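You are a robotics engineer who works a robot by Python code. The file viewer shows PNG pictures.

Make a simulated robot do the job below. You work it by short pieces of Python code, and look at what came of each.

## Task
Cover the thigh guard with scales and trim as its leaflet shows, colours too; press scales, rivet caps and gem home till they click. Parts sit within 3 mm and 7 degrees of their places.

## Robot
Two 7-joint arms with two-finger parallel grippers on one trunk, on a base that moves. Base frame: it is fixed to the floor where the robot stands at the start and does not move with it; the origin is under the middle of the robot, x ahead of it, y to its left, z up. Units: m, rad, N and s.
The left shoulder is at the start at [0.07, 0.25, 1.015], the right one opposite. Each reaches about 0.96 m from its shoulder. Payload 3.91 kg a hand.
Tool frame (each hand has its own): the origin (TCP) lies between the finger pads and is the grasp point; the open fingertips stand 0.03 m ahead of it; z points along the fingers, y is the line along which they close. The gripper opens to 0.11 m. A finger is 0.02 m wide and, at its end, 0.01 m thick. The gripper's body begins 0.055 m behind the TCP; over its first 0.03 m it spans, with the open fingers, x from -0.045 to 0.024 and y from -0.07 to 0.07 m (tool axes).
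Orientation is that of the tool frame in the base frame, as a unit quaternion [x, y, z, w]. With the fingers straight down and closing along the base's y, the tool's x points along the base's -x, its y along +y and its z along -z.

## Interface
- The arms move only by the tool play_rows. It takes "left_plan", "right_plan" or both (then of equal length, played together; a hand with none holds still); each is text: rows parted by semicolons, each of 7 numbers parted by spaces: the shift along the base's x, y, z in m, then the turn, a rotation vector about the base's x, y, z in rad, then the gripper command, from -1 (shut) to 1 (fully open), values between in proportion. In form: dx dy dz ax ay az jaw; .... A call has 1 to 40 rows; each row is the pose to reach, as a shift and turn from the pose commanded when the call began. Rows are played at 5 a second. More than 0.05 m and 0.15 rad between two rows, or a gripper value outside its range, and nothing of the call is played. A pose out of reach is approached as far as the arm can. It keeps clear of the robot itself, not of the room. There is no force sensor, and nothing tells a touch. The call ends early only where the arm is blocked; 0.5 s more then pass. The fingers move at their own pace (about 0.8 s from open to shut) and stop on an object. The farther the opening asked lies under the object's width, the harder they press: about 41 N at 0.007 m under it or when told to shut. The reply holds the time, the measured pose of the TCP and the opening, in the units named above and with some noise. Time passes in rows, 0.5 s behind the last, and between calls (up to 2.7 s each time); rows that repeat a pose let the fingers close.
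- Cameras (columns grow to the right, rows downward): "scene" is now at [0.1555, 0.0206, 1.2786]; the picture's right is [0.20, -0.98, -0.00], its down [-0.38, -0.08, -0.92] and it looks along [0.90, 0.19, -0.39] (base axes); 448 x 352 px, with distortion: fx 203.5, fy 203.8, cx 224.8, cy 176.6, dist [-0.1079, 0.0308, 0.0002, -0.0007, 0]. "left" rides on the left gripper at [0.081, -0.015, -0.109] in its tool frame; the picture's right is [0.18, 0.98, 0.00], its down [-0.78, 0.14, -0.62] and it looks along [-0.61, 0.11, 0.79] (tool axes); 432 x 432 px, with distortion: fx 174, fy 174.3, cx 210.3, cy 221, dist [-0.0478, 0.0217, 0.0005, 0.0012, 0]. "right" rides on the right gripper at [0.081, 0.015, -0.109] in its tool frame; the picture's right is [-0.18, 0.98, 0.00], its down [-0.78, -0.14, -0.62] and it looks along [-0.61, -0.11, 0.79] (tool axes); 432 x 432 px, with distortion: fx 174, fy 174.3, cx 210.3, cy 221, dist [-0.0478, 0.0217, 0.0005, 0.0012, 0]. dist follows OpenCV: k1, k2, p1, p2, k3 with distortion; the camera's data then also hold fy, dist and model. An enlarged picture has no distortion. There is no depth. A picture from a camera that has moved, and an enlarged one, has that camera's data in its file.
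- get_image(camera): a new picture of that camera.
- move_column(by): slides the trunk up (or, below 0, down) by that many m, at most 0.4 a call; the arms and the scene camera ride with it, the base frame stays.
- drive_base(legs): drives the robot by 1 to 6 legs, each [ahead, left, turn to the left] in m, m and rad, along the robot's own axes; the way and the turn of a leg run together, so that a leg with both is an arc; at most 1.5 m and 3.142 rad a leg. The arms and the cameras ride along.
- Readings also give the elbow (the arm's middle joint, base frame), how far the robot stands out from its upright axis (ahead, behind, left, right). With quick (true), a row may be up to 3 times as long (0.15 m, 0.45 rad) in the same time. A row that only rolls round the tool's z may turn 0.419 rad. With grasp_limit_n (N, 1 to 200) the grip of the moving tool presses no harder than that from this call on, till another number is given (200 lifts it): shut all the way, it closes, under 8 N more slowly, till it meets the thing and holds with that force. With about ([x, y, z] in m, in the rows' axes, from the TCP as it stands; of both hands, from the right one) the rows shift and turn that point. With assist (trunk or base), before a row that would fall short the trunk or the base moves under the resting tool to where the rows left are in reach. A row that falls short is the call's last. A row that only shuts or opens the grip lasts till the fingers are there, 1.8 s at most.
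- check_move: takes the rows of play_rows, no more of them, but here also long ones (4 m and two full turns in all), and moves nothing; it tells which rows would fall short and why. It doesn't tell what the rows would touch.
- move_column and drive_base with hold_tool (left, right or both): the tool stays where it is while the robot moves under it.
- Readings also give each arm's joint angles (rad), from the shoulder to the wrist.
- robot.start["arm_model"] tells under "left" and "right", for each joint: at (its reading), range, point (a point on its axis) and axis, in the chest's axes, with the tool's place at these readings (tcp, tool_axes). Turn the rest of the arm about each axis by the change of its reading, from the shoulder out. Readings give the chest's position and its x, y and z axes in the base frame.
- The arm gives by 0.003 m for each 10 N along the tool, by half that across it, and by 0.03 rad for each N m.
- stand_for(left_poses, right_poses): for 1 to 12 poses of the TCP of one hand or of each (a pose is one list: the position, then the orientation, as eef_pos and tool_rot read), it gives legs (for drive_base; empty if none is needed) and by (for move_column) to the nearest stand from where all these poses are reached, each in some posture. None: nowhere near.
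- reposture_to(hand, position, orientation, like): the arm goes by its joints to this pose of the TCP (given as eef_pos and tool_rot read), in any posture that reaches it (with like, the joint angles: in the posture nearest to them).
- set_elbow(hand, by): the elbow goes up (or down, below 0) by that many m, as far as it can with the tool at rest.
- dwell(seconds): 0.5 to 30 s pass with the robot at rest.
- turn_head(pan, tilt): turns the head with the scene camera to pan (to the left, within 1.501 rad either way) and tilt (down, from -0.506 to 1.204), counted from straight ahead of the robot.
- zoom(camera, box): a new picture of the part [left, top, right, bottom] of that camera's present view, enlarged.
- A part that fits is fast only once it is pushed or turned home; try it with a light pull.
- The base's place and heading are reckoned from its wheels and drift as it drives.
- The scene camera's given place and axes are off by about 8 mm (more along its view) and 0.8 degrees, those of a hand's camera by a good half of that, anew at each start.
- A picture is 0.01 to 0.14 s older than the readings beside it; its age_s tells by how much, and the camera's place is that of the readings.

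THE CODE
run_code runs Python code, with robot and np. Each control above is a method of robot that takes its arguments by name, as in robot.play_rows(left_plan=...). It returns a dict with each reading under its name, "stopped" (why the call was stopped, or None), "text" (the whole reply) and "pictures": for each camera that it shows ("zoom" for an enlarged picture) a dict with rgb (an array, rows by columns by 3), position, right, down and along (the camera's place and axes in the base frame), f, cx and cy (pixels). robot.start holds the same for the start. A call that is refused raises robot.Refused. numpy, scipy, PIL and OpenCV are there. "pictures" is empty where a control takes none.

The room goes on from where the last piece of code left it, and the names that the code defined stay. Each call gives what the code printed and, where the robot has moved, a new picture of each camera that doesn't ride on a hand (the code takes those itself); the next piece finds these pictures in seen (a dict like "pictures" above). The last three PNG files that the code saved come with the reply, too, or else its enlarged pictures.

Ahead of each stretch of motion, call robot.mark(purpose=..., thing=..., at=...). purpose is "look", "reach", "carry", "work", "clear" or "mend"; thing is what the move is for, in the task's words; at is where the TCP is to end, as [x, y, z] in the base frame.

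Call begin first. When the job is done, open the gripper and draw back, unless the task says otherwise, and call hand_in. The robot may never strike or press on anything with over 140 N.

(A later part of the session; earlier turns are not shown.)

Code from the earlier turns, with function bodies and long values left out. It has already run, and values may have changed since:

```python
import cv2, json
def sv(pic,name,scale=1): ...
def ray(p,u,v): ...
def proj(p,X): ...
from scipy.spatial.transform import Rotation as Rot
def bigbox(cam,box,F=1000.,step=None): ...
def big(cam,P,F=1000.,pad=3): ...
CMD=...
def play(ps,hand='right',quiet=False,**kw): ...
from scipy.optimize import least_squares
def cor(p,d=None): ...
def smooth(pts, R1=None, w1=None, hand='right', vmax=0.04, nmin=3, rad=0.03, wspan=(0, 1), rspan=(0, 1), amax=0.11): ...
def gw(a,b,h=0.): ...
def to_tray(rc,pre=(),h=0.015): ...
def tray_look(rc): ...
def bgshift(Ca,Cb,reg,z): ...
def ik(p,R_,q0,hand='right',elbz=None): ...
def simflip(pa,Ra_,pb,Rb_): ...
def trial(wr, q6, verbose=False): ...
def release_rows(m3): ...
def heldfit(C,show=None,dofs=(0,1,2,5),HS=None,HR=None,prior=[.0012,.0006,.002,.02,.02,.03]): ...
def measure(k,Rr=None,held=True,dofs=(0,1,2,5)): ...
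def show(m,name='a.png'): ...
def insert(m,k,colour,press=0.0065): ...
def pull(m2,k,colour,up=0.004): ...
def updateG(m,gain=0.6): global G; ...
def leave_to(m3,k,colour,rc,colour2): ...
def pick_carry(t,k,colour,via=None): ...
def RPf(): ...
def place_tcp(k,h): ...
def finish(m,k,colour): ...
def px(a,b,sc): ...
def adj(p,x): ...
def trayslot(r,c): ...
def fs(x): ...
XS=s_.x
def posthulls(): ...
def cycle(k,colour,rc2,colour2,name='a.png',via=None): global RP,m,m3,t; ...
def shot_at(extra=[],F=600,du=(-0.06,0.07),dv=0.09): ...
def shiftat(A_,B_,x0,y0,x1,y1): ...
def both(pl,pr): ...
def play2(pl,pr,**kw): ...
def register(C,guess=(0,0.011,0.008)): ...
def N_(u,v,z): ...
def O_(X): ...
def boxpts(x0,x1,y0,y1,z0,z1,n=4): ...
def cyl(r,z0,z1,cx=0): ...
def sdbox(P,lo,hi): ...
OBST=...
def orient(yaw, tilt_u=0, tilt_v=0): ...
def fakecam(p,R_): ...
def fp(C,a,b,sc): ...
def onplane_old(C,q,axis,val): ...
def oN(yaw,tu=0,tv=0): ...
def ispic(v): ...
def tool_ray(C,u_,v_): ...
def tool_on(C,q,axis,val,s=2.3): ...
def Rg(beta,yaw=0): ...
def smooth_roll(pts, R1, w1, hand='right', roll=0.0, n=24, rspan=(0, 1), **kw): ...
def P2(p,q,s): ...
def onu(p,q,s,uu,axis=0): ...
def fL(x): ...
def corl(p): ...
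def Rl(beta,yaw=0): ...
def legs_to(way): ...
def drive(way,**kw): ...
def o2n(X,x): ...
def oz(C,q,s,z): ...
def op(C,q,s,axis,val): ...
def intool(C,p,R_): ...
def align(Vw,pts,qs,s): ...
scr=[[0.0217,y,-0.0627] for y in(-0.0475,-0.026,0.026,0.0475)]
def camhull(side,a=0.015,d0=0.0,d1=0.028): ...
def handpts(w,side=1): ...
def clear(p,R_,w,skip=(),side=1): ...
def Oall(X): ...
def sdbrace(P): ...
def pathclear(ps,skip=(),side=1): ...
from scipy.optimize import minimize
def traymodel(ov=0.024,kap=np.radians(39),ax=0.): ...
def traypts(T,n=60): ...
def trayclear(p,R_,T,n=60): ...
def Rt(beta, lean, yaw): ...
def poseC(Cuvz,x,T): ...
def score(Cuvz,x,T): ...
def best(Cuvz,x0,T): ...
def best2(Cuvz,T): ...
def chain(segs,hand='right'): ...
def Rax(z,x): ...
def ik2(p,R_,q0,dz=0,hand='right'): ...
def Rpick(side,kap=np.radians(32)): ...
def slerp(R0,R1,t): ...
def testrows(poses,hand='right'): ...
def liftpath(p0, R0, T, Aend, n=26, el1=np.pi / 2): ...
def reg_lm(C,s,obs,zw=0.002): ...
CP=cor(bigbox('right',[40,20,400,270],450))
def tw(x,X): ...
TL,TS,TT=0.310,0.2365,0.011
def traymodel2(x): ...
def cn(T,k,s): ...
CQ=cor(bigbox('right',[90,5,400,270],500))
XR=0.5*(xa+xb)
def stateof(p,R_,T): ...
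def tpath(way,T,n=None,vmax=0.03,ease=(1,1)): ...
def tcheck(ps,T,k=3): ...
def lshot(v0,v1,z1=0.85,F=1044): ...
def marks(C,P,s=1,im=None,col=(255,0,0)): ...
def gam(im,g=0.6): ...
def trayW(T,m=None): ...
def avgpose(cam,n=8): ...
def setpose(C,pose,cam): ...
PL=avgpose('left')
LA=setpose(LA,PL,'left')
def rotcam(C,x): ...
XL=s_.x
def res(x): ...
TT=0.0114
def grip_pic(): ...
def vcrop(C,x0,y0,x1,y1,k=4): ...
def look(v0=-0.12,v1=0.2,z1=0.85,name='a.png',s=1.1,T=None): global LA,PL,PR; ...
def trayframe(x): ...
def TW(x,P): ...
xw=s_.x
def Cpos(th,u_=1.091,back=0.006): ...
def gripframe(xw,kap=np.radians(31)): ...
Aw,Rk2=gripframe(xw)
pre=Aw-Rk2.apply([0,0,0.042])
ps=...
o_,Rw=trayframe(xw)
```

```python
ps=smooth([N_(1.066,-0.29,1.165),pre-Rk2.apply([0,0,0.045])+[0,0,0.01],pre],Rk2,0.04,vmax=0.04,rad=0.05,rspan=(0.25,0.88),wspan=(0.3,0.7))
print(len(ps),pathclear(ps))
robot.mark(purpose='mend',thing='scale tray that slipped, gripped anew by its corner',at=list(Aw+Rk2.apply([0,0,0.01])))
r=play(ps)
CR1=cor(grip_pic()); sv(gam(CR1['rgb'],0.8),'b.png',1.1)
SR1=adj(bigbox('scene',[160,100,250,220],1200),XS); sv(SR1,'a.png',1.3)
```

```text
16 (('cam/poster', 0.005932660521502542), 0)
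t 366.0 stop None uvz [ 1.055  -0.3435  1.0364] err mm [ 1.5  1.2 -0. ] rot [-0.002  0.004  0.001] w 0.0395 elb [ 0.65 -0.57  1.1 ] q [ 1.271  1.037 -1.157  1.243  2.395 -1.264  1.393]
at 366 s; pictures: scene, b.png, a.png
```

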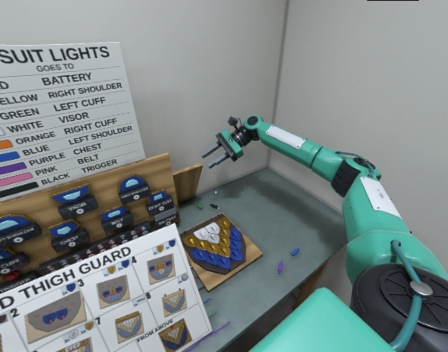

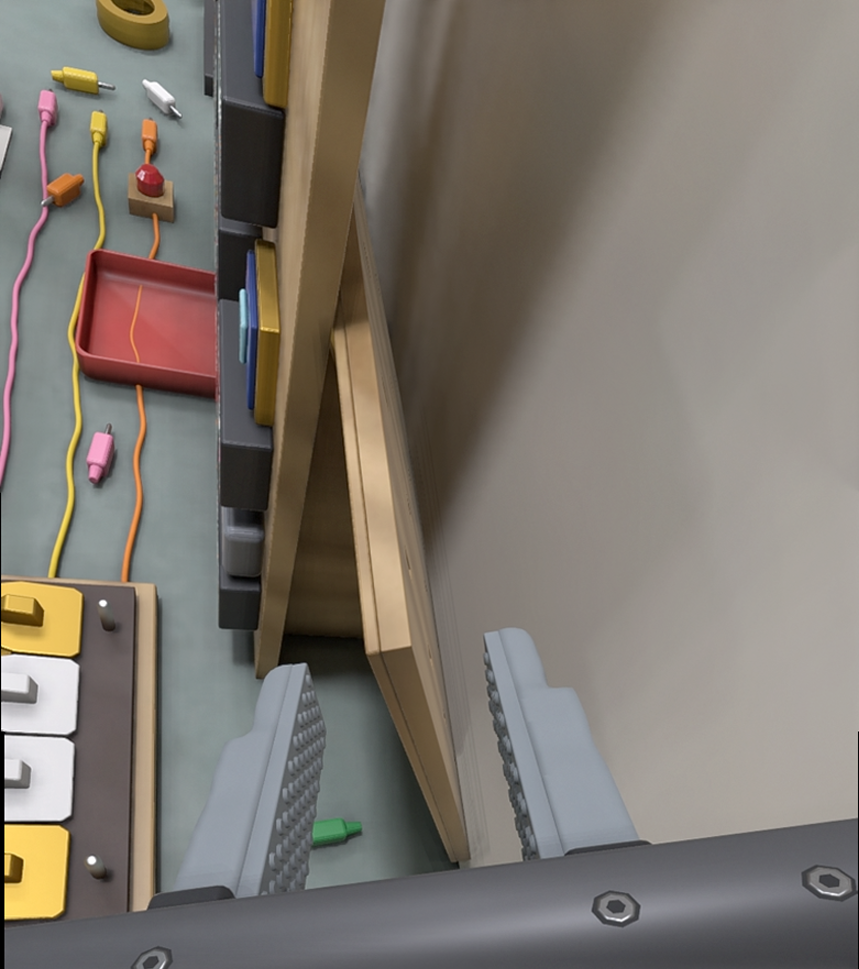

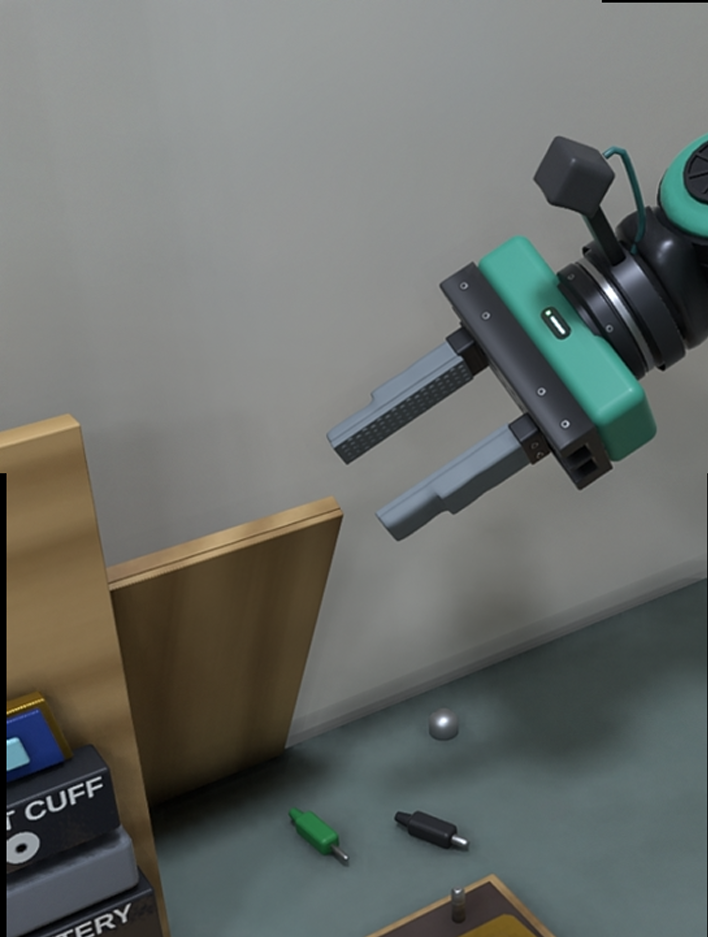

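```python
PR=avgpose('right')
H1=intool(CR1,CR1['tp'],CR1['tR']); V1=align(intool(SR1,*PR),scr,[(565,424),(541,391),(486,315),(464,285)],1.3)
def res(x):
    T=traymodel2(x)
    a_=proj(H1,[cn(T,'A',1),cn(T,'A',-1),cn(T,'B',1),cn(T,'B',-1),cn(T,'D',1)])-((np.array([(411,647),(367,654),(469,860),(450,862),(358,183)])+.5)/1.1-.5)
    b_=proj(V1,[cn(T,'A',1),cn(T,'A',-1),cn(T,'B',-1)])-((np.array([(332,497),(343,516),(285,748)])+.5)/1.3-.5)
    a_[4,1]*=0.2
    return np.r_[a_.ravel(),b_.ravel()]
s_=least_squares(res,[0,0.042,0.54,0,0,0],x_scale=1e-3,loss='soft_l1'); xg=s_.x; print(xg,np.degrees(xg[2]),np.round(s_.fun,1))
T=traymodel2(xg); print({k:np.round(O_(PR[0]+PR[1].apply(T[k])),4) for k in 'ABCD'})
```

```text
[-0.0067  0.0029 -0.0018] 1.6635070485748038
[ 0.0014  0.0461  0.5397 -0.0028 -0.0376  0.0002] 30.923463108747658 [ -0.7   0.4   0.1  -0.2   0.4   1.    0.2   1.   -0.1 -28.8  -0.4  -0.3  -0.8  -1.   -1.4   4.4]
{'A': array([ 1.034 , -0.3392,  1.0151]), 'B': array([ 1.1298, -0.3398,  0.7988]), 'C': array([ 1.1413, -0.03  ,  0.8032]), 'D': array([ 1.0455, -0.0295,  1.0194])}
at 366 s; pictures: none, as the robot has not moved
```

```python
pk2=CMD['right']['p']+Rk2.apply([0.0014,-0.0025,0.056])
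ps=smooth([pk2],Rk2,0.028,vmax=0.02,nmin=5)+[(pk2,Rk2,0.0)]*2
r=play(ps)
CR2=cor(grip_pic()); sv(gam(CR2['rgb'],0.8),'b.png',1.1)
SR2=adj(bigbox('scene',[160,100,250,220],1200),XS); sv(SR2,'a.png',1.3)
```

```text
t 368.2 stop None uvz [ 1.0621 -0.294   1.0098] err mm [ 1.7  1.6 -0.6] rot [-0.002 -0.01   0.005] w 0.0119 elb [ 0.66 -0.55  1.08] q [ 1.225  0.984 -1.157  1.299  2.356 -1.154  1.41 ]
at 368 s; pictures: scene, b.png, a.png
```

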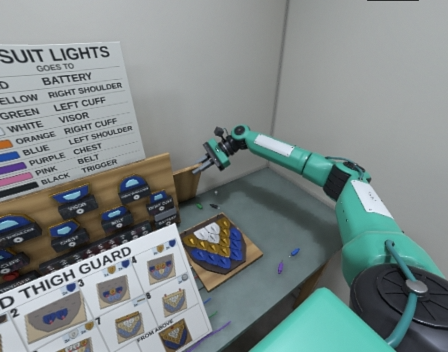

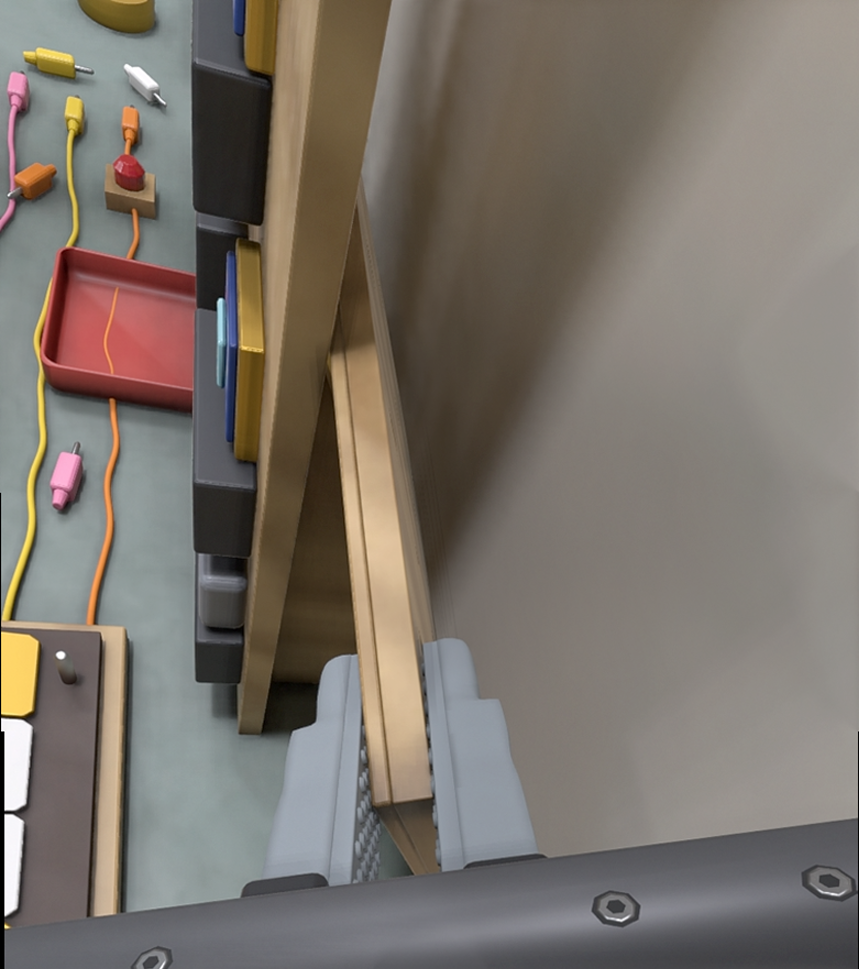

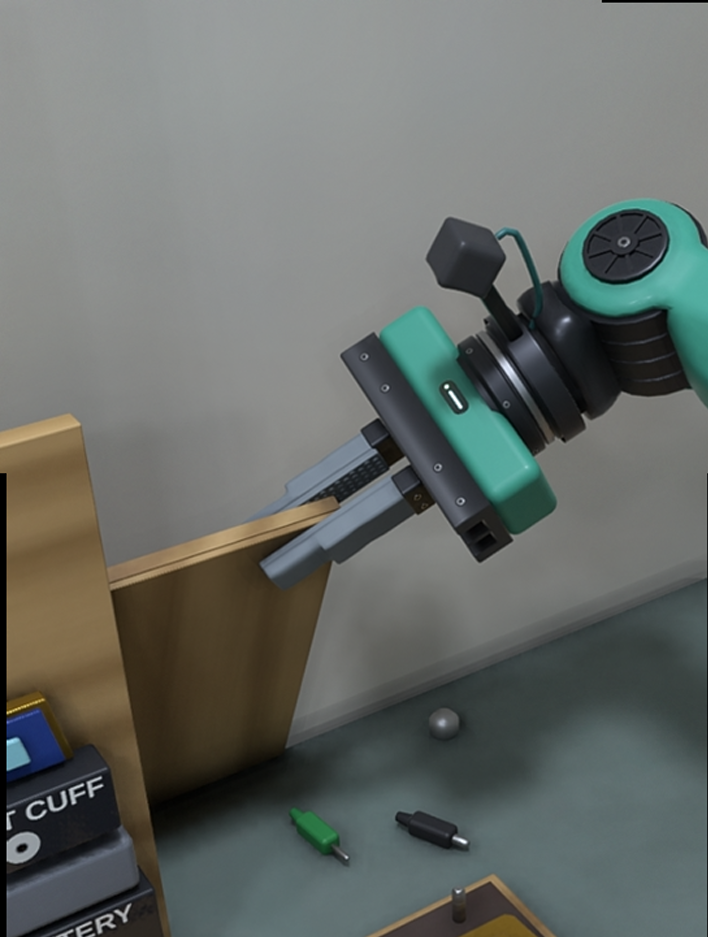

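```python
XT3=np.array([0,-0.010,np.radians(31),0,0,0.]); T3=traymodel2(XT3)
print(stateof(CMD['right']['p'],CMD['right']['R'],T3),tool_on(CR2,(431,797),0,0.0,1.1),tool_on(CR2,(372,806),0,0.0,1.1))
for C_,x0 in [((1.119,-0.037,0.825),(36,0.33,0)),((1.108,-0.045,0.84),(45,0.22,-0.02)),((1.098,-0.045,0.835),(56,0.14,-0.06)),((1.093,-0.042,0.815),(64,0.105,-0.085))]:
    x=best(C_,x0,T3); print(C_,np.round(x,3),[(k,round(v*1e3,1)) for k,v in sorted(score(C_,x,T3).items(),key=lambda kv:kv[1])[:3]],'|',[(k,round(v*1e3,1)) for k,v in sorted(score(C_,x0,T3).items(),key=lambda kv:kv[1])[:3]])
```

```text
[ 1.1263 -0.0281  0.8    30.5414  0.4049  0.0071] [ 0.      0.0052 -0.0139] [ 0.     -0.0061 -0.014 ]
(1.119, -0.037, 0.825) [59.644  0.118  0.061] [('T/wall', 3.3), ('body/wall', 10.2), ('T/brace', 17.8)] | [('T/brace', 1.6), ('T/wall', 3.6), ('T/board', 3.8)]
(1.108, -0.045, 0.84) [58.185  0.158 -0.021] [('T/wall', 14.4), ('T/brace', 18.7), ('body/wall', 19.4)] | [('T/brace', 6.8), ('T/poster', 12.6), ('T/wall', 14.4)]
(1.098, -0.045, 0.835) [59.064  0.16  -0.088] [('T/brace', 15.8), ('body/wall', 16.7), ('T/poster', 17.0)] | [('T/brace', 11.4), ('body/wall', 12.2), ('T/poster', 22.5)]
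(1.093, -0.042, 0.815) [64.431  0.101 -0.058] [('body/wall', 9.4), ('T/brace', 9.7), ('cam/poster', 10.5)] | [('body/wall', 6.0), ('cam/poster', 11.5), ('T/brace', 11.9)]
at 368 s; pictures: none, as the robot has not moved
```

```python
pr=tpath([(1.1205,-0.033,0.815,32.5,0.385,0.005),(1.114,-0.04,0.838,39,0.30,0),(1.106,-0.046,0.847,50,0.19,-0.03),(1.098,-0.046,0.837,60,0.125,-0.06),(1.093,-0.042,0.818,64,0.103,-0.07)],T3,n=17)
print(len(pr),tcheck(pr[2:],T3),max((pr[i+1][1]*pr[i][1].inv()).magnitude() for i in range(len(pr)-1))); print(testrows(pr))
robot.mark(purpose='mend',thing='scale tray, stood up behind the trim again',at=list(pr[-1][0]))
r=play(pr)
look(-0.12,0.2,T=T3,s=1.1)
CR3=cor(grip_pic()); sv(gam(CR3['rgb'],0.8),'b.png',1.1)
```

```text
17 [('T/board', -4.0, 1), ('T/brace', -3.8, 0), ('T/wall', 1.4, 0), ('T/mods2', 4.8, 0), ('T/poster', 6.6, 5), ('body/wall', 7.7, 14)] 0.06461877939281527
every row is in reach
t 372.2 stop None uvz [ 1.085  -0.1348  1.1714] err mm [-0.1  0.  -2.9] rot [ 0.002  0.001 -0.006] w 0.0118 elb [ 0.78 -0.42  1.23] q [ 1.789  0.55  -1.428  1.131  1.965 -1.548  2.14 ]
meas [ 1.095  -0.0434  0.8154 64.0095  0.1021 -0.0621] cmd [ 1.093 -0.042  0.818 64.     0.103 -0.07 ] TCP [ 1.0665 -0.1721  1.1718]
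at 372 s; pictures: scene, a.png, b.png
```

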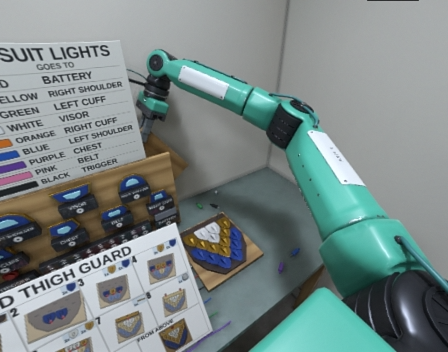

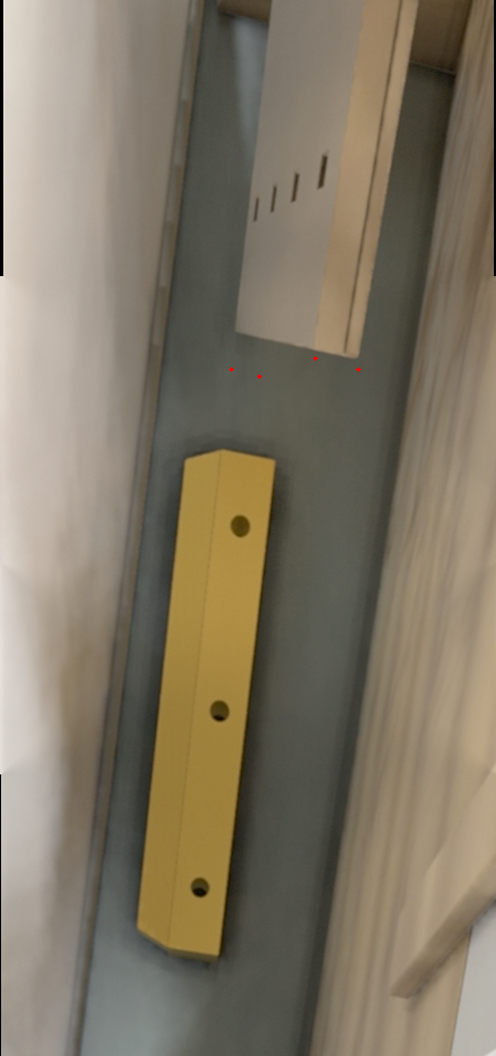

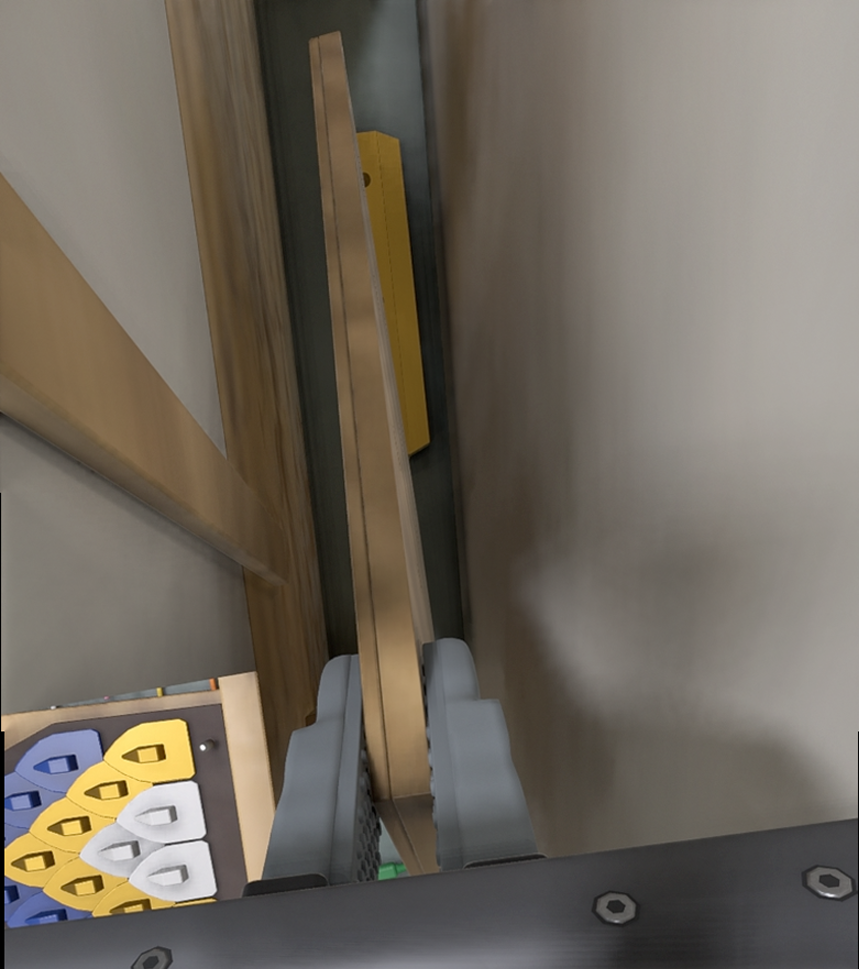

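```python
def fit_tray(x0,hand_obs,left_obs,sl=1.1,sh=1.1,Ch=None):
    Ht=intool(Ch,Ch['tp'],Ch['tR']); Lt=intool(LA,*PR)
    def res(x):
        T=traymodel2(x)
        a_=[proj(Ht,cn(T,k,s))[0]-((np.array(q)+.5)/sh-.5) for (k,s),q in hand_obs.items()]
        b_=[(proj(Lt,cn(T,k,s))[0]-((np.array(q)+.5)/sl-.5))/2 for (k,s),q in left_obs.items()]
        return np.r_[np.ravel(a_),np.ravel(b_),(x-x0)/[.01,.01,.1,.003,.03,.03]]
    s_=least_squares(res,x0,x_scale=1e-3); print(np.round(s_.x,4),round(np.degrees(s_.x[2]),2),np.round(s_.fun,1)); return s_.x
XT3=fit_tray(XT3,{('D',-1):(309,39),('D',1):(340,31),('A',-1):(374,801),('A',1):(431,794)},{('C',1):(235,331),('D',1):(314,351),('D',-1):(358,357)},Ch=CR3)
T3=traymodel2(XT3); print({k:np.round(T3[k],4) for k in 'ABCD'},stateof(*PR,T3))
sv(np.hstack([vcrop(c,310,690,420,800,4) for c in (CR2,CR3)]),'a.png')
```

```text
[-0.0003 -0.0123  0.5062 -0.0003  0.0003 -0.0002] 29.0 [ 0.   0.3 -1.3  0.2 -0.9  0.3  0.8 -0.9 -0.3  1.2 -0.5 -2.1 -1.1  0.2 -0.  -0.2 -0.3 -0.1  0.  -0. ]
{'A': array([-0.0003, -0.0003, -0.0123]), 'B': array([-0.2071, -0.0003,  0.1023]), 'C': array([-0.0568, -0.0004,  0.3735]), 'D': array([ 0.15  , -0.0004,  0.2588])} [ 1.0958 -0.0575  0.813  64.0095  0.1021 -0.0621]
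at 372 s; pictures: a.png
```

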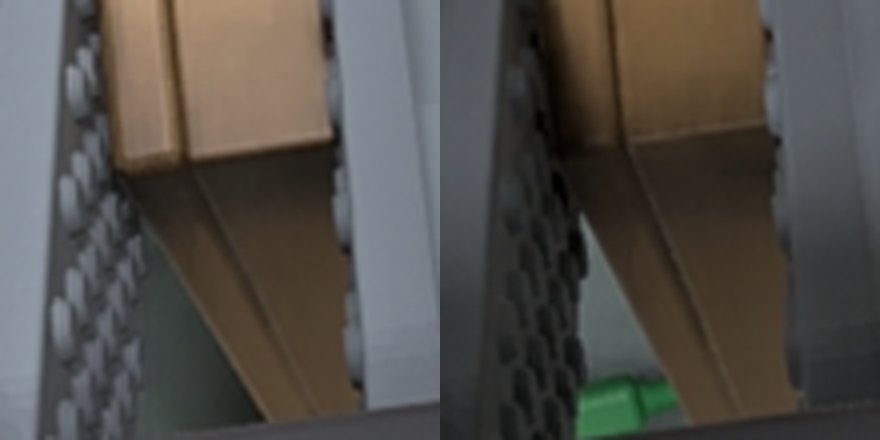

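```python
def bw(C_,x0,T,show=True):
    x=best(C_,x0,T)
    if show: print(np.round(C_,4),np.round(x,3),[(k,round(v*1e3,1)) for k,v in sorted(score(C_,x,T).items(),key=lambda kv:kv[1])[:3]])
    return np.r_[C_,x]
w1=bw((1.093,-0.036,0.8035),(63,0.105,-0.08),T3); w2=bw((1.093,0.0,0.805),(58,0.105,-0.06),T3); w3=bw((1.093,0.035,0.8065),(53,0.115,-0.06),T3)
off=np.array([-0.001,0.002,0.0025,0,0,0])
pr=tpath([w1+off,w2+off,w3+off+[0,0.001,0.001,0,0,0]],T3,n=12)
print(tcheck(pr,T3))
robot.mark(purpose='work',thing='trim, pushed along the pocket to the left brace',at=list(pr[-1][0]))
r=play(pr)
look(-0.02,0.31,T=T3,s=1.1)
CR4=cor(grip_pic()); sv(np.hstack([np.vstack([vcrop(c,310,690,420,800,3),vcrop(c,250,0,360,70,3)]) for c in (CR3,CR4)]),'b.png')
```

```text
[ 1.093  -0.036   0.8035] [63.074  0.106 -0.074] [('body/wall', 8.2), ('T/brace', 8.7), ('finger/poster', 9.2)]
[1.093 0.    0.805] [57.599  0.11  -0.058] [('body/wall', 8.4), ('finger/poster', 9.3), ('T/brace', 9.5)]
[1.093  0.035  0.8065] [52.48   0.116 -0.052] [('body/wall', 7.9), ('finger/poster', 8.5), ('T/brace', 9.0)]
[('body/poster', 6.4, 4), ('finger/poster', 7.0, 4), ('T/table', 7.4, 3), ('body/wall', 7.9, 0), ('T/brace', 8.7, 2), ('cam/poster', 9.0, 3)]
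t 374.9 stop None uvz [ 1.0845 -0.1095  1.1384] err mm [ 1.7  0.4 -0.3] rot [-0.006  0.006 -0.002] w 0.0118 elb [ 0.78 -0.43  1.19] q [ 1.672  0.581 -1.368  1.192  2.04  -1.393  2.128]
meas [ 1.0924  0.0356  0.8073 52.8436  0.1081 -0.0477] cmd [ 1.092   0.038   0.81   52.4802  0.1156 -0.0521] TCP [ 1.0656 -0.1461  1.1374]
at 375 s; pictures: scene, a.png, b.png
```

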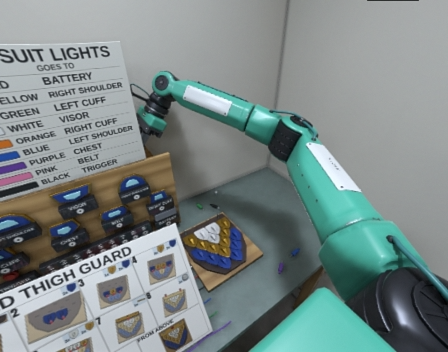

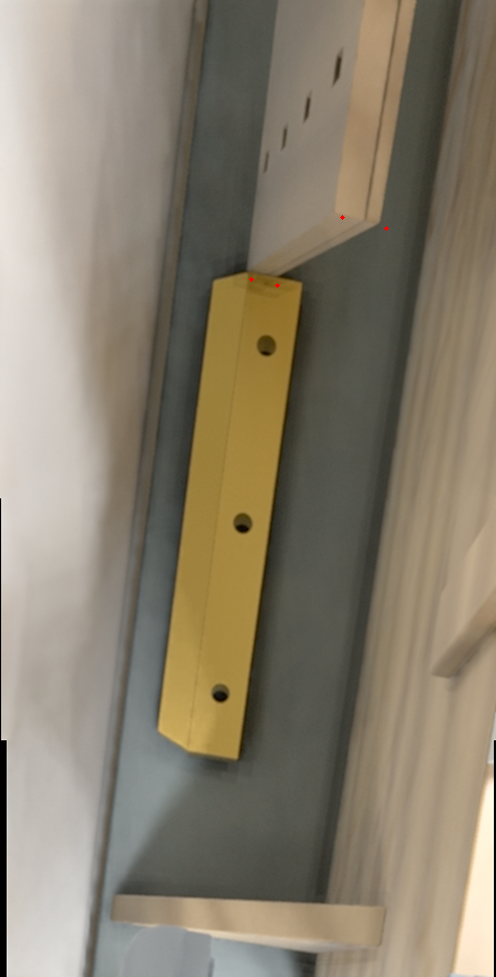

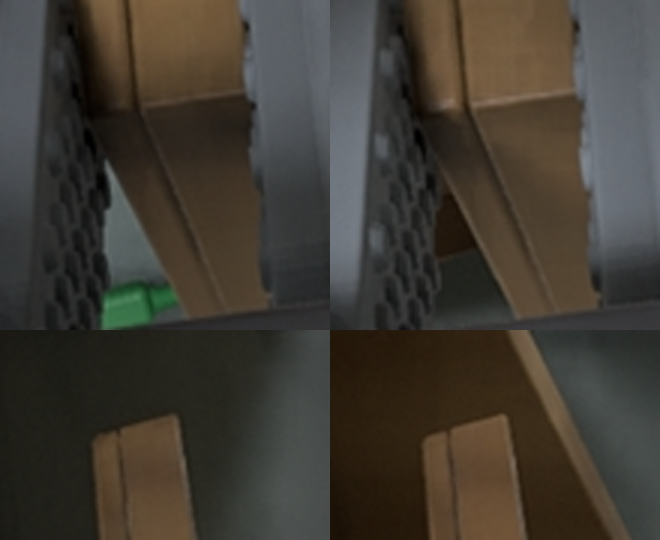

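```python
print([np.round(oz(LA,q,1.1,0.8105)[:2],4) for q in [(266,345),(243,523),(220,693),(302,283),(248,272),(239,759),(190,750)]])
print('brace',oz(LA,(113,897),1.1,0.798),oz(LA,(326,903),1.1,0.798),op(LA,(384,907),1.1,0,1.0275),op(LA,(382,945),1.1,0,1.0275))
w1=bw((1.093,0.045,0.804),(51,0.12,-0.055),T3); w2=bw((1.093,0.07,0.8045),(47,0.135,-0.07),T3); w3=bw((1.093,0.099,0.8045),(44,0.15,-0.08),T3)
```

```text
[array([1.088 , 0.0606]), array([1.0876, 0.1307]), array([1.0876, 0.2008]), array([1.0766, 0.0346]), array([1.0994, 0.035 ]), array([1.0754, 0.2269]), array([1.0973, 0.2267])]
brace [1.1238 0.2945 0.798 ] [1.026  0.2818 0.798 ] [1.0275 0.2928 0.9937] [1.0275 0.3044 1.002 ]
[1.093 0.045 0.804] [51.412  0.121 -0.058] [('body/wall', 7.6), ('finger/poster', 8.3), ('T/brace', 8.9)]
[1.093  0.07   0.8045] [47.791  0.134 -0.065] [('body/wall', 7.1), ('finger/poster', 8.3), ('T/brace', 8.5)]
[1.093  0.099  0.8045] [43.466  0.155 -0.076] [('body/wall', 6.4), ('T/brace', 7.5), ('cam/poster', 7.7)]
at 375 s; pictures: none, as the robot has not moved
```

```python
def sagcomp(w,T,W=3.5):
    # command state that puts the loaded corner at w
    d=T['C']-T['A']; e=np.radians(w[3])-np.arctan2(d[0],d[2]); a=0.03*W*0.173*np.cos(e)
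    return np.r_[w[0],w[1]+a*0.365*np.sin(e),w[2]+a*0.365*np.cos(e)+0.0003*W,w[3]-np.degrees(a),w[4:]]
way=[sagcomp(np.r_[1.0925,0.05,0.8032,50.7,0.123,-0.059],T3),sagcomp(np.r_[1.0925,0.075,0.8032,47.1,0.137,-0.067],T3),sagcomp(np.r_[1.0925,0.0995,0.8035,43.5,0.155,-0.076],T3)]
print(np.round(way,4))
pr=tpath(way,T3,n=9); print(tcheck(pr,T3))
r=play(pr)
look(0.03,0.31,T=T3,s=1.2)
def slip_pic(ref,name='b.png'):
    global CRn
    CRn=cor(grip_pic()); sv(np.hstack([np.vstack([vcrop(c,310,690,420,800,2),vcrop(c,250,0,360,110,2)]) for c in (ref,CRn)]+[cv2.resize(gam(CRn['rgb'],0.75)[:440,200:520],None,fx=1,fy=1)]),name)
slip_pic(CR3)
```

```text
[[ 1.0925  0.0529  0.806  50.1645  0.123  -0.059 ]
 [ 1.0925  0.0781  0.8064 46.5096  0.137  -0.067 ]
 [ 1.0925  0.1027  0.8071 42.8569  0.155  -0.076 ]]
[('body/wall', 6.0, 8), ('T/table', 7.3, 2), ('finger/poster', 7.5, 0), ('body/board', 7.6, 8), ('T/brace', 7.9, 8), ('cam/poster', 8.1, 8)]
t 377.3 stop None uvz [ 1.0853 -0.0983  1.0993] err mm [1.5 0.6 0. ] rot [-0.006  0.005 -0.004] w 0.0118 elb [ 0.77 -0.44  1.15] q [ 1.536  0.609 -1.293  1.227  2.098 -1.274  2.014]
meas [ 1.0958  0.1019  0.8031 43.3615  0.1487 -0.0691] cmd [ 1.0925  0.1027  0.8071 42.8569  0.155  -0.076 ] TCP [ 1.0682 -0.1331  1.0976]
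at 377 s; pictures: scene, a.png, b.png
```

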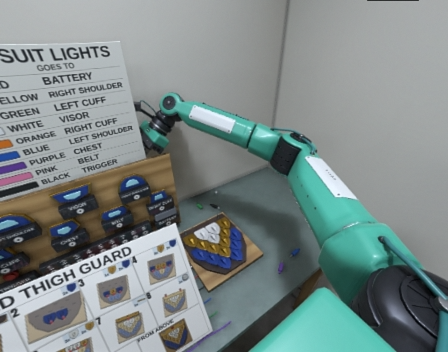

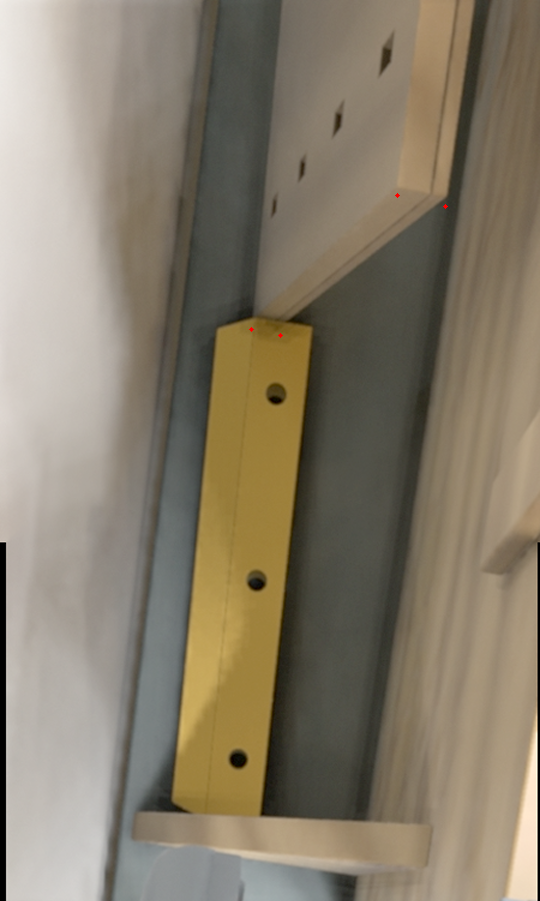

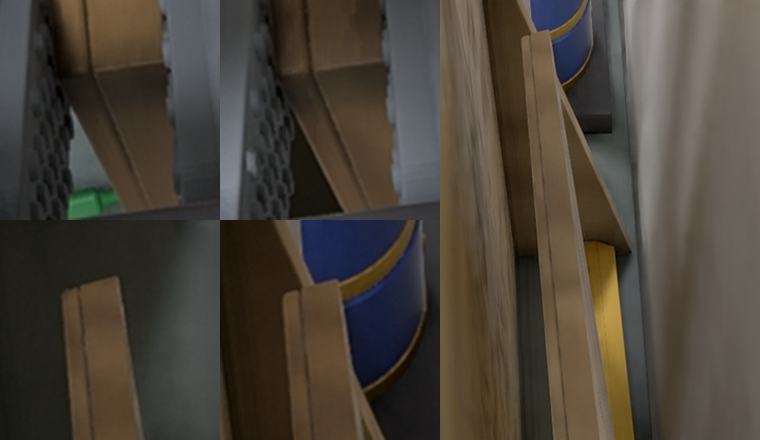

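```python
print([np.round(oz(LA,q,1.2,0.8105)[:2],4) for q in [(276,393),(256,580),(238,759),(312,326),(255,318),(205,813)]],'brace',oz(LA,(135,812),1.2,0.798),'tray at contact',oz(LA,(256,316),1.2,0.8105),oz(LA,(278,320),1.2,0.8105))
VB=0.2935; LT=0.192; TH_=0.0125
def arcC(th,dr=0.,s=0.005,u_=1.093,dv=0.0015):
    t=np.radians(th); L_=LT-dr
    return (u_,VB+dv-TH_*np.sin(t)-L_*np.cos(t)+s*np.sin(t),0.798+L_*np.sin(t)+s*np.cos(t))
for th,b in[(0,43),(6,41),(14,37),(25,32),(38,27),(50,22),(62,18),(70,15),(75,13)]:
    C_=arcC(th,0.004)
    def f_(x): 
        d=np.array(list(score(C_,[b,x[0]/10,x[1]/10],T3).values())); return np.log(np.exp(-d/0.0015).sum())*0.0015+0.0004*(x[0]**2+x[1]**2)
    x=minimize(f_,[max(1.5-th*0.04,0.3),min(-0.7+th*0.04,0.5)],method='Nelder-Mead').x/10
    print(th,np.round(C_,4),b,np.round(x,3),[(k,round(v*1e3,1)) for k,v in sorted(score(C_,[b,*x],T3).items(),key=lambda kv:kv[1])[:4]])
```

```text
[array([1.0883, 0.1257]), array([1.0863, 0.1959]), array([1.0837, 0.2662]), array([1.0779, 0.0993]), array([1.1002, 0.1006]), array([1.0942, 0.2898])] brace [1.1236 0.2933 0.798 ] tray at contact [1.0999 0.0998 0.8105] [1.0913 0.0996 0.8105]
0 [1.093 0.107 0.803] 43 [ 0.148 -0.072] [('body/poster', 4.1), ('body/wall', 4.8), ('body/board', 4.8), ('finger/poster', 6.1)]
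6 [1.093  0.1072 0.8226] 41 [ 0.148 -0.056] [('body/wall', 7.1), ('finger/poster', 8.1), ('T/brace', 8.3), ('cam/poster', 9.3)]
14 [1.093  0.1108 0.8483] 37 [ 0.15  -0.041] [('body/wall', 8.2), ('finger/poster', 8.4), ('T/brace', 9.8), ('body/board', 16.3)]
25 [1.093  0.1214 0.882 ] 32 [ 0.164 -0.028] [('finger/poster', 10.1), ('body/wall', 10.8), ('T/brace', 14.0), ('T/poster', 15.5)]
38 [1.093  0.1422 0.9177] 27 [0.033 0.071] [('T/brace', 9.0), ('finger/poster', 11.2), ('body/wall', 11.4), ('body/board', 20.8)]
50 [1.093  0.1684 0.9452] 22 [0.029 0.071] [('finger/poster', 10.8), ('body/wall', 10.9), ('body/board', 13.7), ('T/poster', 25.9)]
62 [1.093  0.2001 0.9663] 18 [0.023 0.07 ] [('body/wall', 9.5), ('finger/poster', 10.5), ('body/board', 10.5), ('body/poster', 25.7)]
70 [1.093  0.2237 0.9764] 15 [0.018 0.067] [('body/wall', 8.0), ('finger/poster', 8.8), ('body/board', 9.4), ('body/poster', 12.7)]
75 [1.093  0.2391 0.9809] 13 [0.017 0.066] [('body/poster', 3.8), ('body/board', 5.4), ('body/wall', 7.6), ('finger/poster', 7.8)]
at 377 s; pictures: none, as the robot has not moved
```

```python
def aw(th,dr,b,l,y,du=0.,dv=0.002,s=0.005):
    u_=1.0935-0.006*(1-np.cos(np.radians(th)))+du
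    return sagcomp(np.r_[arcC(th,dr,s,u_,dv),b,l,y],T3)
def poses(way,T): return [poseC(w[:3],w[3:],T)+(0.0,) for w in way]
way=[aw(0,0.002,43.3,0.155,-0.076),aw(0,0.0045,43,0.155,-0.076),aw(0.7,0.0055,42.8,0.154,-0.074),aw(2.5,0.0055,42.2,0.153,-0.07),aw(5.5,0.0055,41,0.152,-0.062),aw(9,0.005,39.3,0.15,-0.054),aw(12,0.0045,37.9,0.15,-0.048),aw(14,0.004,37,0.15,-0.044)]
pr=poses(way,T3); print(tcheck(pr,T3)); print(np.round(way[0],4))
robot.mark(purpose='work',thing='trim, levered upright against the left brace',at=list(pr[-1][0]))
r=play(pr)
look(0.05,0.31,0.9,T=T3,s=1.2); slip_pic(CR3)
```

```text
[('body/poster', 4.2, 1), ('body/wall', 4.4, 1), ('body/board', 4.5, 1), ('finger/poster', 6.1, 0), ('T/table', 7.7, 0), ('cam/poster', 9.0, 0)]
[ 1.0935  0.1087  0.8066 42.654   0.155  -0.076 ]
t 379.2 stop None uvz [ 1.0852 -0.1177  1.116 ] err mm [ 0.2  0.3 -0.5] rot [-0.008  0.001 -0.001] w 0.0118 elb [ 0.77 -0.46  1.14] q [ 1.524  0.654 -1.262  1.222  2.199 -1.257  1.972]
meas [ 1.0955  0.113   0.8492 36.6537  0.1482 -0.039 ] cmd [ 1.0933  0.1146  0.8527 36.2684  0.15   -0.044 ] TCP [ 1.0667 -0.154   1.1149]
at 379 s; pictures: scene, a.png, b.png
```

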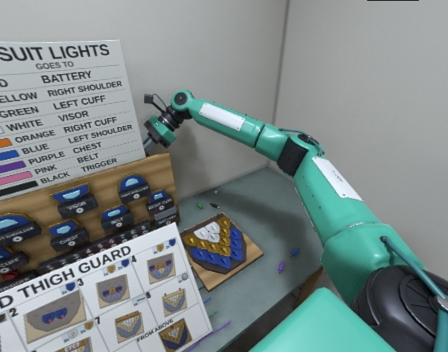

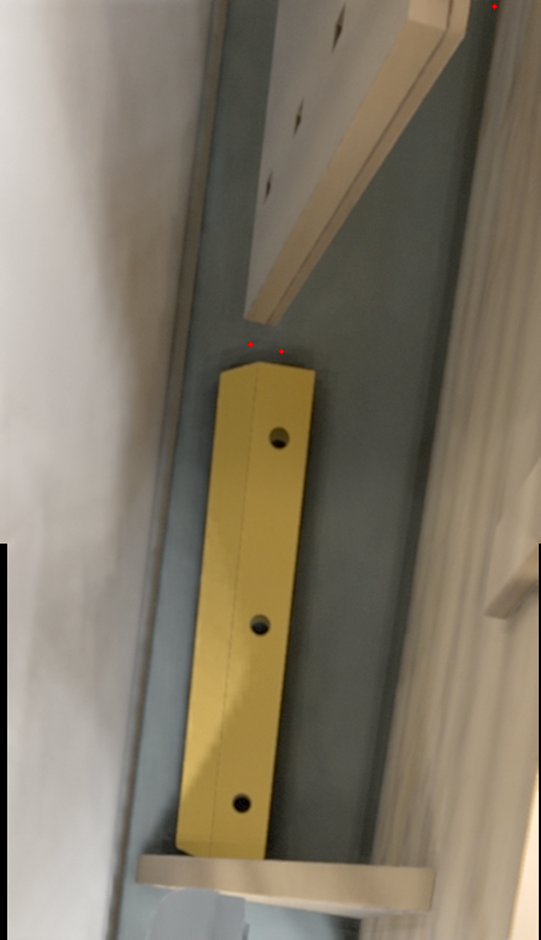

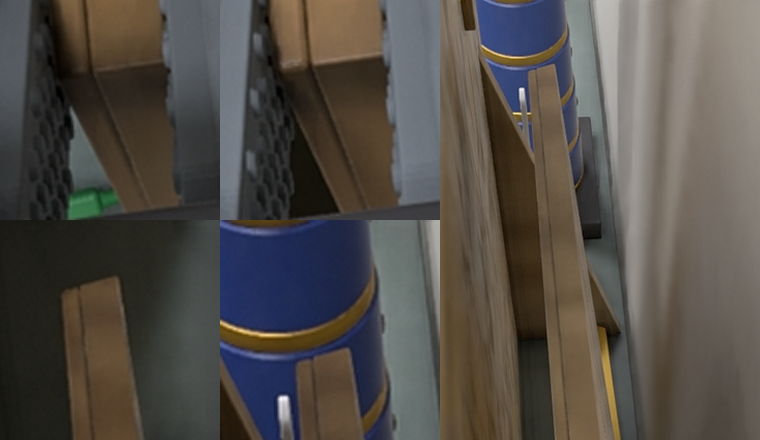

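```python
def line_dir(C,qs,s,XRx):
    global XR
    k=XR; XR=XRx; out=[]
    for q in qs:
        o,d=ray(*P2(C,q,s)); o2=O_(o); d2=O_(o+d)-o2; out.append((o2[:2],d2[:2]/np.linalg.norm(d2[:2])))
    XR=k; return out
XRp=np.array([0.0293,0.0229,0.0388,0])
sv(np.hstack([cv2.resize(gam(CQ['rgb'][560:700,450:590],1.0),None,fx=4,fy=4,interpolation=cv2.INTER_CUBIC),cv2.resize(CP['rgb'][250:390,720:860],None,fx=4,fy=4,interpolation=cv2.INTER_CUBIC)]),'a.png')
Lz=rotcam(setpose(corl(big('left',np.array([N_(1.10,0.2,0.798),N_(1.16,0.2,0.798),N_(1.10,0.34,0.798),N_(1.16,0.34,0.798)]),F=1044)),PL,'left'),XL)
im=cv2.resize(gam(Lz['rgb']),None,fx=2,fy=2,interpolation=cv2.INTER_CUBIC); im=marks(Lz,np.array([N_(u_,v_,0.798) for u_ in(1.125,1.13,1.135,1.14) for v_ in(0.2,0.25)]),2,im); sv(im,'b.png')
```

```text
at 379 s; pictures: a.png, b.png
```

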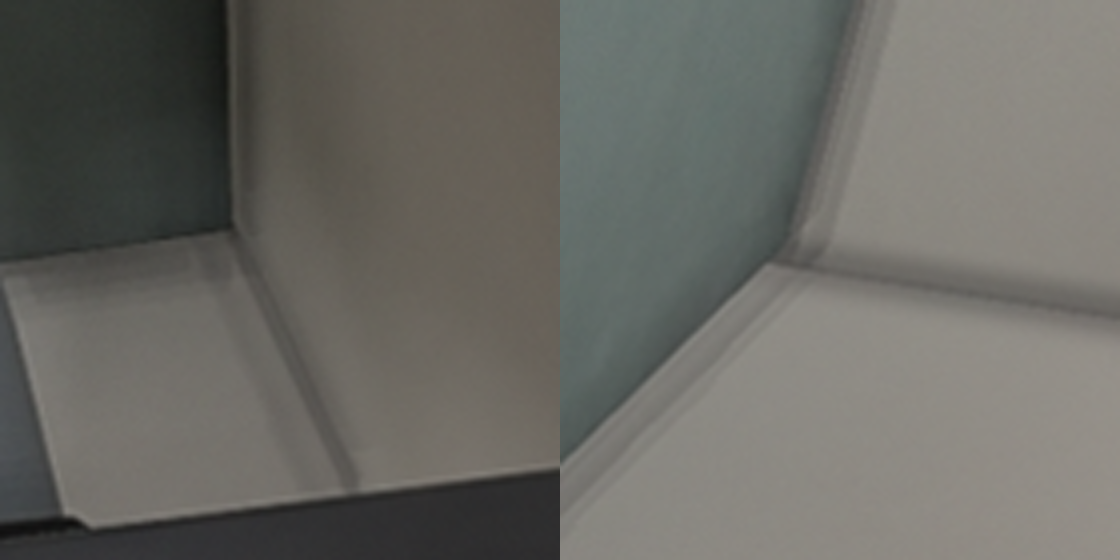

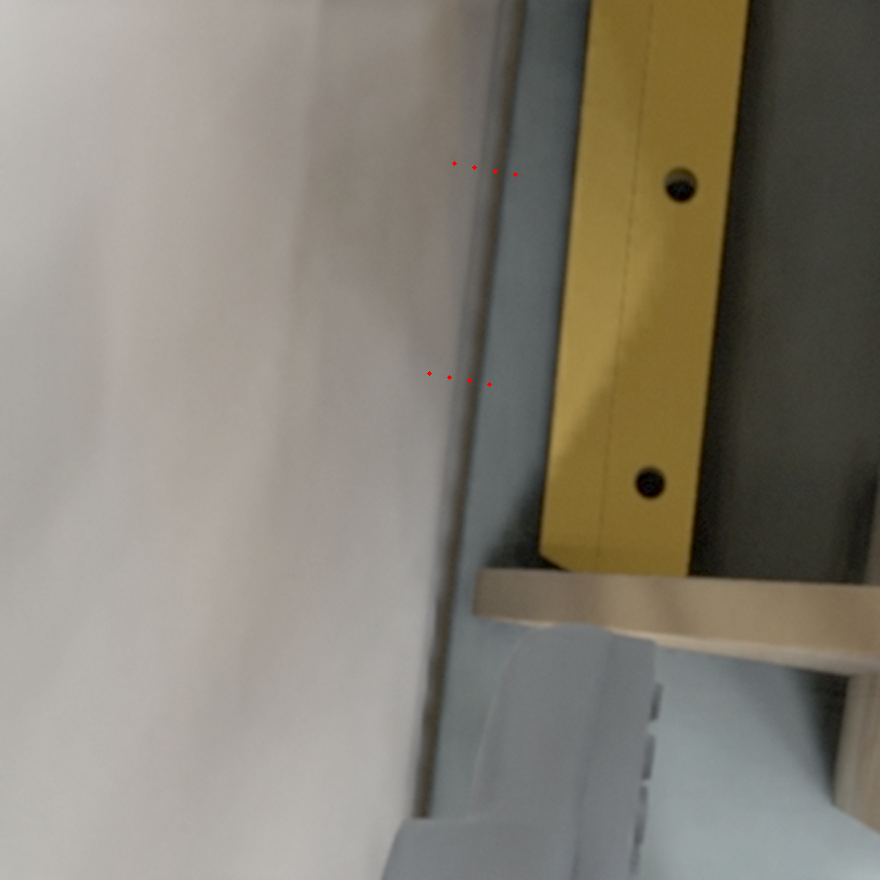

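```python
OBST['wall']=([1.131,-2,0],[2,2,2]); OBST['mods']=([0.996,-0.21,0.81],[1.02,0.325,0.945]); OBST['mods2']=([0.996,-0.145,0.94],[1.02,0.26,1.04])
OB_L={k:OBST[k] for k in('wall','table','board','poster','mods','mods2','gaunt','gaunt2','fin')}
OB_L['poster']=([1.022,-0.153,1.1],[1.027,0.267,1.405])
def sd_all(P,ob):
    return np.min([sdbox(P,lo,hi) for lo,hi in ob.values()]+[sdbrace(P)],0)
def hp_dense(w,side):
    return np.vstack(list(handpts(w,side).values()))
RD0=Rot.from_matrix(np.array([[-1,0,0],[0,1,0],[0,0,-1.]]).T)
def lpose(x,target):
    R_=Rot.from_euler('zxy',x[:3])*RD0; w=np.clip(x[3],0,0.11)
    tip=np.array([0.008*np.tanh(x[4]),-(w/2+0.006),0.029]); return np.array(target)-R_.apply(tip),R_,w
def lmargin(x,target):
    p,R_,w=lpose(x,target); d=sd_all(p+R_.apply(hp_dense(w,-1)),OB_L); return d.min()
rng=np.random.default_rng(0)
for tg in [(1.083,0.225,0.982),(1.083,0.21,0.977),(1.083,0.195,0.971),(1.083,0.18,0.962)]:
    res_=[]
    for x0 in([0,-0.1,0,0.11,0],[0,-0.7,0,0.08,0],[0.3,-0.2,0,0.11,0],[-0.3,-0.2,0,0.11,0],[0,-1.1,0,0.05,0]):
        s_=minimize(lambda x:-lmargin(x*[1,1,1,0.1,1],tg),np.array(x0)*[1,1,1,10,1],method='Nelder-Mead',options=dict(maxfev=350,initial_simplex=np.array(x0)*[1,1,1,10,1]+np.vstack([np.zeros(5),np.eye(5)*[0.12,0.12,0.06,-0.2,0.8]]))); res_.append((round(-s_.fun*1e3,1),np.round(s_.x*[1,1,1,0.1,1],2)))
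    print(tg,sorted(res_,key=lambda a:-a[0])[:3])
```

```text
(1.083, 0.225, 0.982) [(np.float64(10.1), array([-0.01, -0.04, -0.01,  0.11, -2.25])), (np.float64(9.3), array([ 0.09, -0.08,  0.01,  0.11, -0.85])), (np.float64(8.4), array([ 0.06, -0.46,  0.  , -0.04, -5.11]))]
(1.083, 0.21, 0.977) [(np.float64(8.7), array([ 0.  , -0.14, -0.02,  0.12, -0.82])), (np.float64(8.5), array([-0.02, -0.14, -0.01,  0.11, -1.51])), (np.float64(7.8), array([ 0.11, -0.18, -0.01,  0.11, -0.08]))]
(1.083, 0.195, 0.971) [(np.float64(-0.1), array([ 0.  , -0.08, -0.  ,  0.1 , -0.35])), (np.float64(-0.2), array([-0.1 , -0.11, -0.04,  0.1 , -1.67])), (np.float64(-0.3), array([ 0.23, -0.23, -0.02,  0.1 ,  1.03]))]
(1.083, 0.18, 0.962) [(np.float64(-0.1), array([ 0.  , -0.07, -0.  ,  0.1 , -0.48])), (np.float64(-0.5), array([ 0.06, -0.11,  0.01,  0.1 ,  0.32])), (np.float64(-1.2), array([-0.12,  0.12, -0.04,  0.11, -2.65]))]
at 379 s; pictures: none, as the robot has not moved
```

```python
def traymodel2(x):
    T=traymodel(0.03-x[1],x[2],x[0]); Rr_=Rot.from_rotvec([x[4],0,x[5]]); A=T['A'].copy()
    for k in 'ABCD': T[k]=A+[0,x[3],0]+Rr_.apply(T[k]-A)
    T['n']=Rr_.apply([0,1,0]); return T
OB_R={k:OBST[k] for k in('wall','board','poster','mods','mods2')}
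HPR=hp_dense(0.012,1); HPR=HPR[HPR[:,2]>-0.145]
def sc2(C_,x,T,TP=None):
    p,R_=poseC(C_,x,T); P=Oall(p+R_.apply(TP if TP is not None else traypts(T,160))); H=Oall(p+R_.apply(HPR))
    out={'T/'+k:sdbox(P,*OB_R[k]).min() for k in('wall','board','poster')}; out['T/wall']+=0.003; out['T/brace']=sdbrace(P).min()+0.002
    ob=dict(OB_R); ob['board']=([0.98,-0.222,0.79],[1.0277,0.338,1.104]); ob['poster']=([0.98,-0.153,1.1],[1.027,0.267,1.405]); ob['post']=([1.02,-0.122,1.045],[1.034,-0.1,1.405])
    for k in('wall','board','poster','post'): out['H/'+k]=sdbox(H,*ob[k]).min()
    out['H/brace']=sdbrace(H).min(); return out
def bestE(C_,T,e0,l0,y0,fix_e=False):
    d=T['C']-T['A']; de=np.degrees(np.arctan2(d[0],d[2])); TP=traypts(T,160)
    def f_(x):
        v=np.array(list(sc2(C_,[(e0 if fix_e else x[0]*10)+de,x[1]/10,x[2]/10],T,TP).values())); v=np.minimum(v,0.012); return np.log(np.exp(-v/0.001).sum())*0.001+0.00005*(x[1]**2+x[2]**2)-0.0003*x[0]
    x0=np.array([e0/10,l0*10,y0*10]); s_=minimize(f_,x0,method='Nelder-Mead',options=dict(xatol=0.01,fatol=1e-5,initial_simplex=x0+np.vstack([np.zeros(3),np.eye(3)*0.12])))
    e=e0 if fix_e else s_.x[0]*10; x=np.array([e+de,s_.x[1]/10,s_.x[2]/10]); return e,x,sorted(sc2(C_,x,T,TP).items(),key=lambda kv:kv[1])
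VB=0.2915
for ov,kp,ax in[(0.056,18,0.004),(0.06,14,0.004),(0.06,10,0.0),(0.064,10,0.0),(0.06,18,0.0)]:
    T=traymodel2([ax,0.03-ov,np.radians(kp),0,0,0]); print(ov,kp,ax)
    for th,e0,l0,y0 in[(0,38.5,0.22,-0.1),(28,39,0.12,-0.03),(66,26,0.03,0.05)]:
        C_=arcC(th,0.003,dv=0,u_=1.094); e,x,s=bestE(C_,T,e0,l0,y0); print('  ',th,round(e,1),np.round(x,3),[(k,round(float(v)*1e3,1)) for k,v in s[:4]],'railz',round(O_(poseC(C_,x,T)[0])[2],3))
```

```text
0.056 18 0.004
   0 40.4 [21.033  0.246 -0.113] [('T/brace', 1.7), ('H/wall', 1.9), ('T/board', 2.2), ('H/board', 2.4)] railz 1.035
   28 44.2 [24.9    0.084  0.03 ] [('H/post', 12.0), ('H/wall', 12.1), ('T/brace', 13.9), ('H/poster', 14.2)] railz 1.148
   66 26.0 [6.695 0.061 0.053] [('H/wall', 10.0), ('H/board', 10.6), ('H/post', 10.8), ('H/poster', 12.0)] railz 1.137
0.06 14 0.004
   0 39.9 [16.61   0.248 -0.111] [('T/brace', 0.8), ('H/wall', 1.7), ('T/board', 2.0), ('H/board', 2.3)] railz 1.034
   28 43.1 [19.77   0.094  0.027] [('H/post', 12.1), ('T/brace', 12.3), ('H/wall', 12.8), ('H/poster', 12.8)] railz 1.143
   66 25.8 [2.418 0.037 0.064] [('H/poster', 9.8), ('H/board', 9.9), ('H/wall', 9.9), ('H/post', 11.7)] railz 1.137
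0.06 10 0.0
   0 40.2 [12.837  0.248 -0.113] [('T/brace', 1.4), ('H/wall', 1.8), ('T/board', 1.8), ('H/board', 2.3)] railz 1.04
   28 42.9 [15.555  0.092  0.026] [('H/post', 12.0), ('H/wall', 12.1), ('T/brace', 12.1), ('H/poster', 13.3)] railz 1.147
   66 25.9 [-1.458  0.047  0.06 ] [('H/wall', 9.9), ('H/poster', 10.0), ('H/board', 10.4), ('H/post', 10.9)] railz 1.143
0.064 10 0.0
   0 39.5 [12.207  0.249 -0.113] [('T/brace', 0.8), ('H/wall', 1.2), ('H/board', 1.5), ('T/board', 1.9)] railz 1.037
   28 42.0 [14.657  0.106  0.018] [('H/post', 12.0), ('H/wall', 12.3), ('T/brace', 12.3), ('H/poster', 12.4)] railz 1.142
   66 26.0 [-1.301  0.098  0.036] [('H/poster', 7.3), ('H/board', 8.4), ('H/wall', 8.4), ('H/post', 9.5)] railz 1.144
0.06 18 0.0
   0 39.5 [20.138  0.246 -0.113] [('T/brace', 0.8), ('H/board', 1.7), ('H/wall', 1.7), ('T/wall', 2.5)] railz 1.033
   28 43.1 [23.729  0.088  0.028] [('H/wall', 12.0), ('H/post', 12.1), ('T/brace', 12.2), ('H/poster', 14.1)] railz 1.144
   66 24.9 [5.594 0.044 0.061] [('H/board', 10.0), ('H/wall', 10.0), ('H/poster', 10.8), ('H/post', 11.5)] railz 1.134
at 379 s; pictures: none, as the robot has not moved
```

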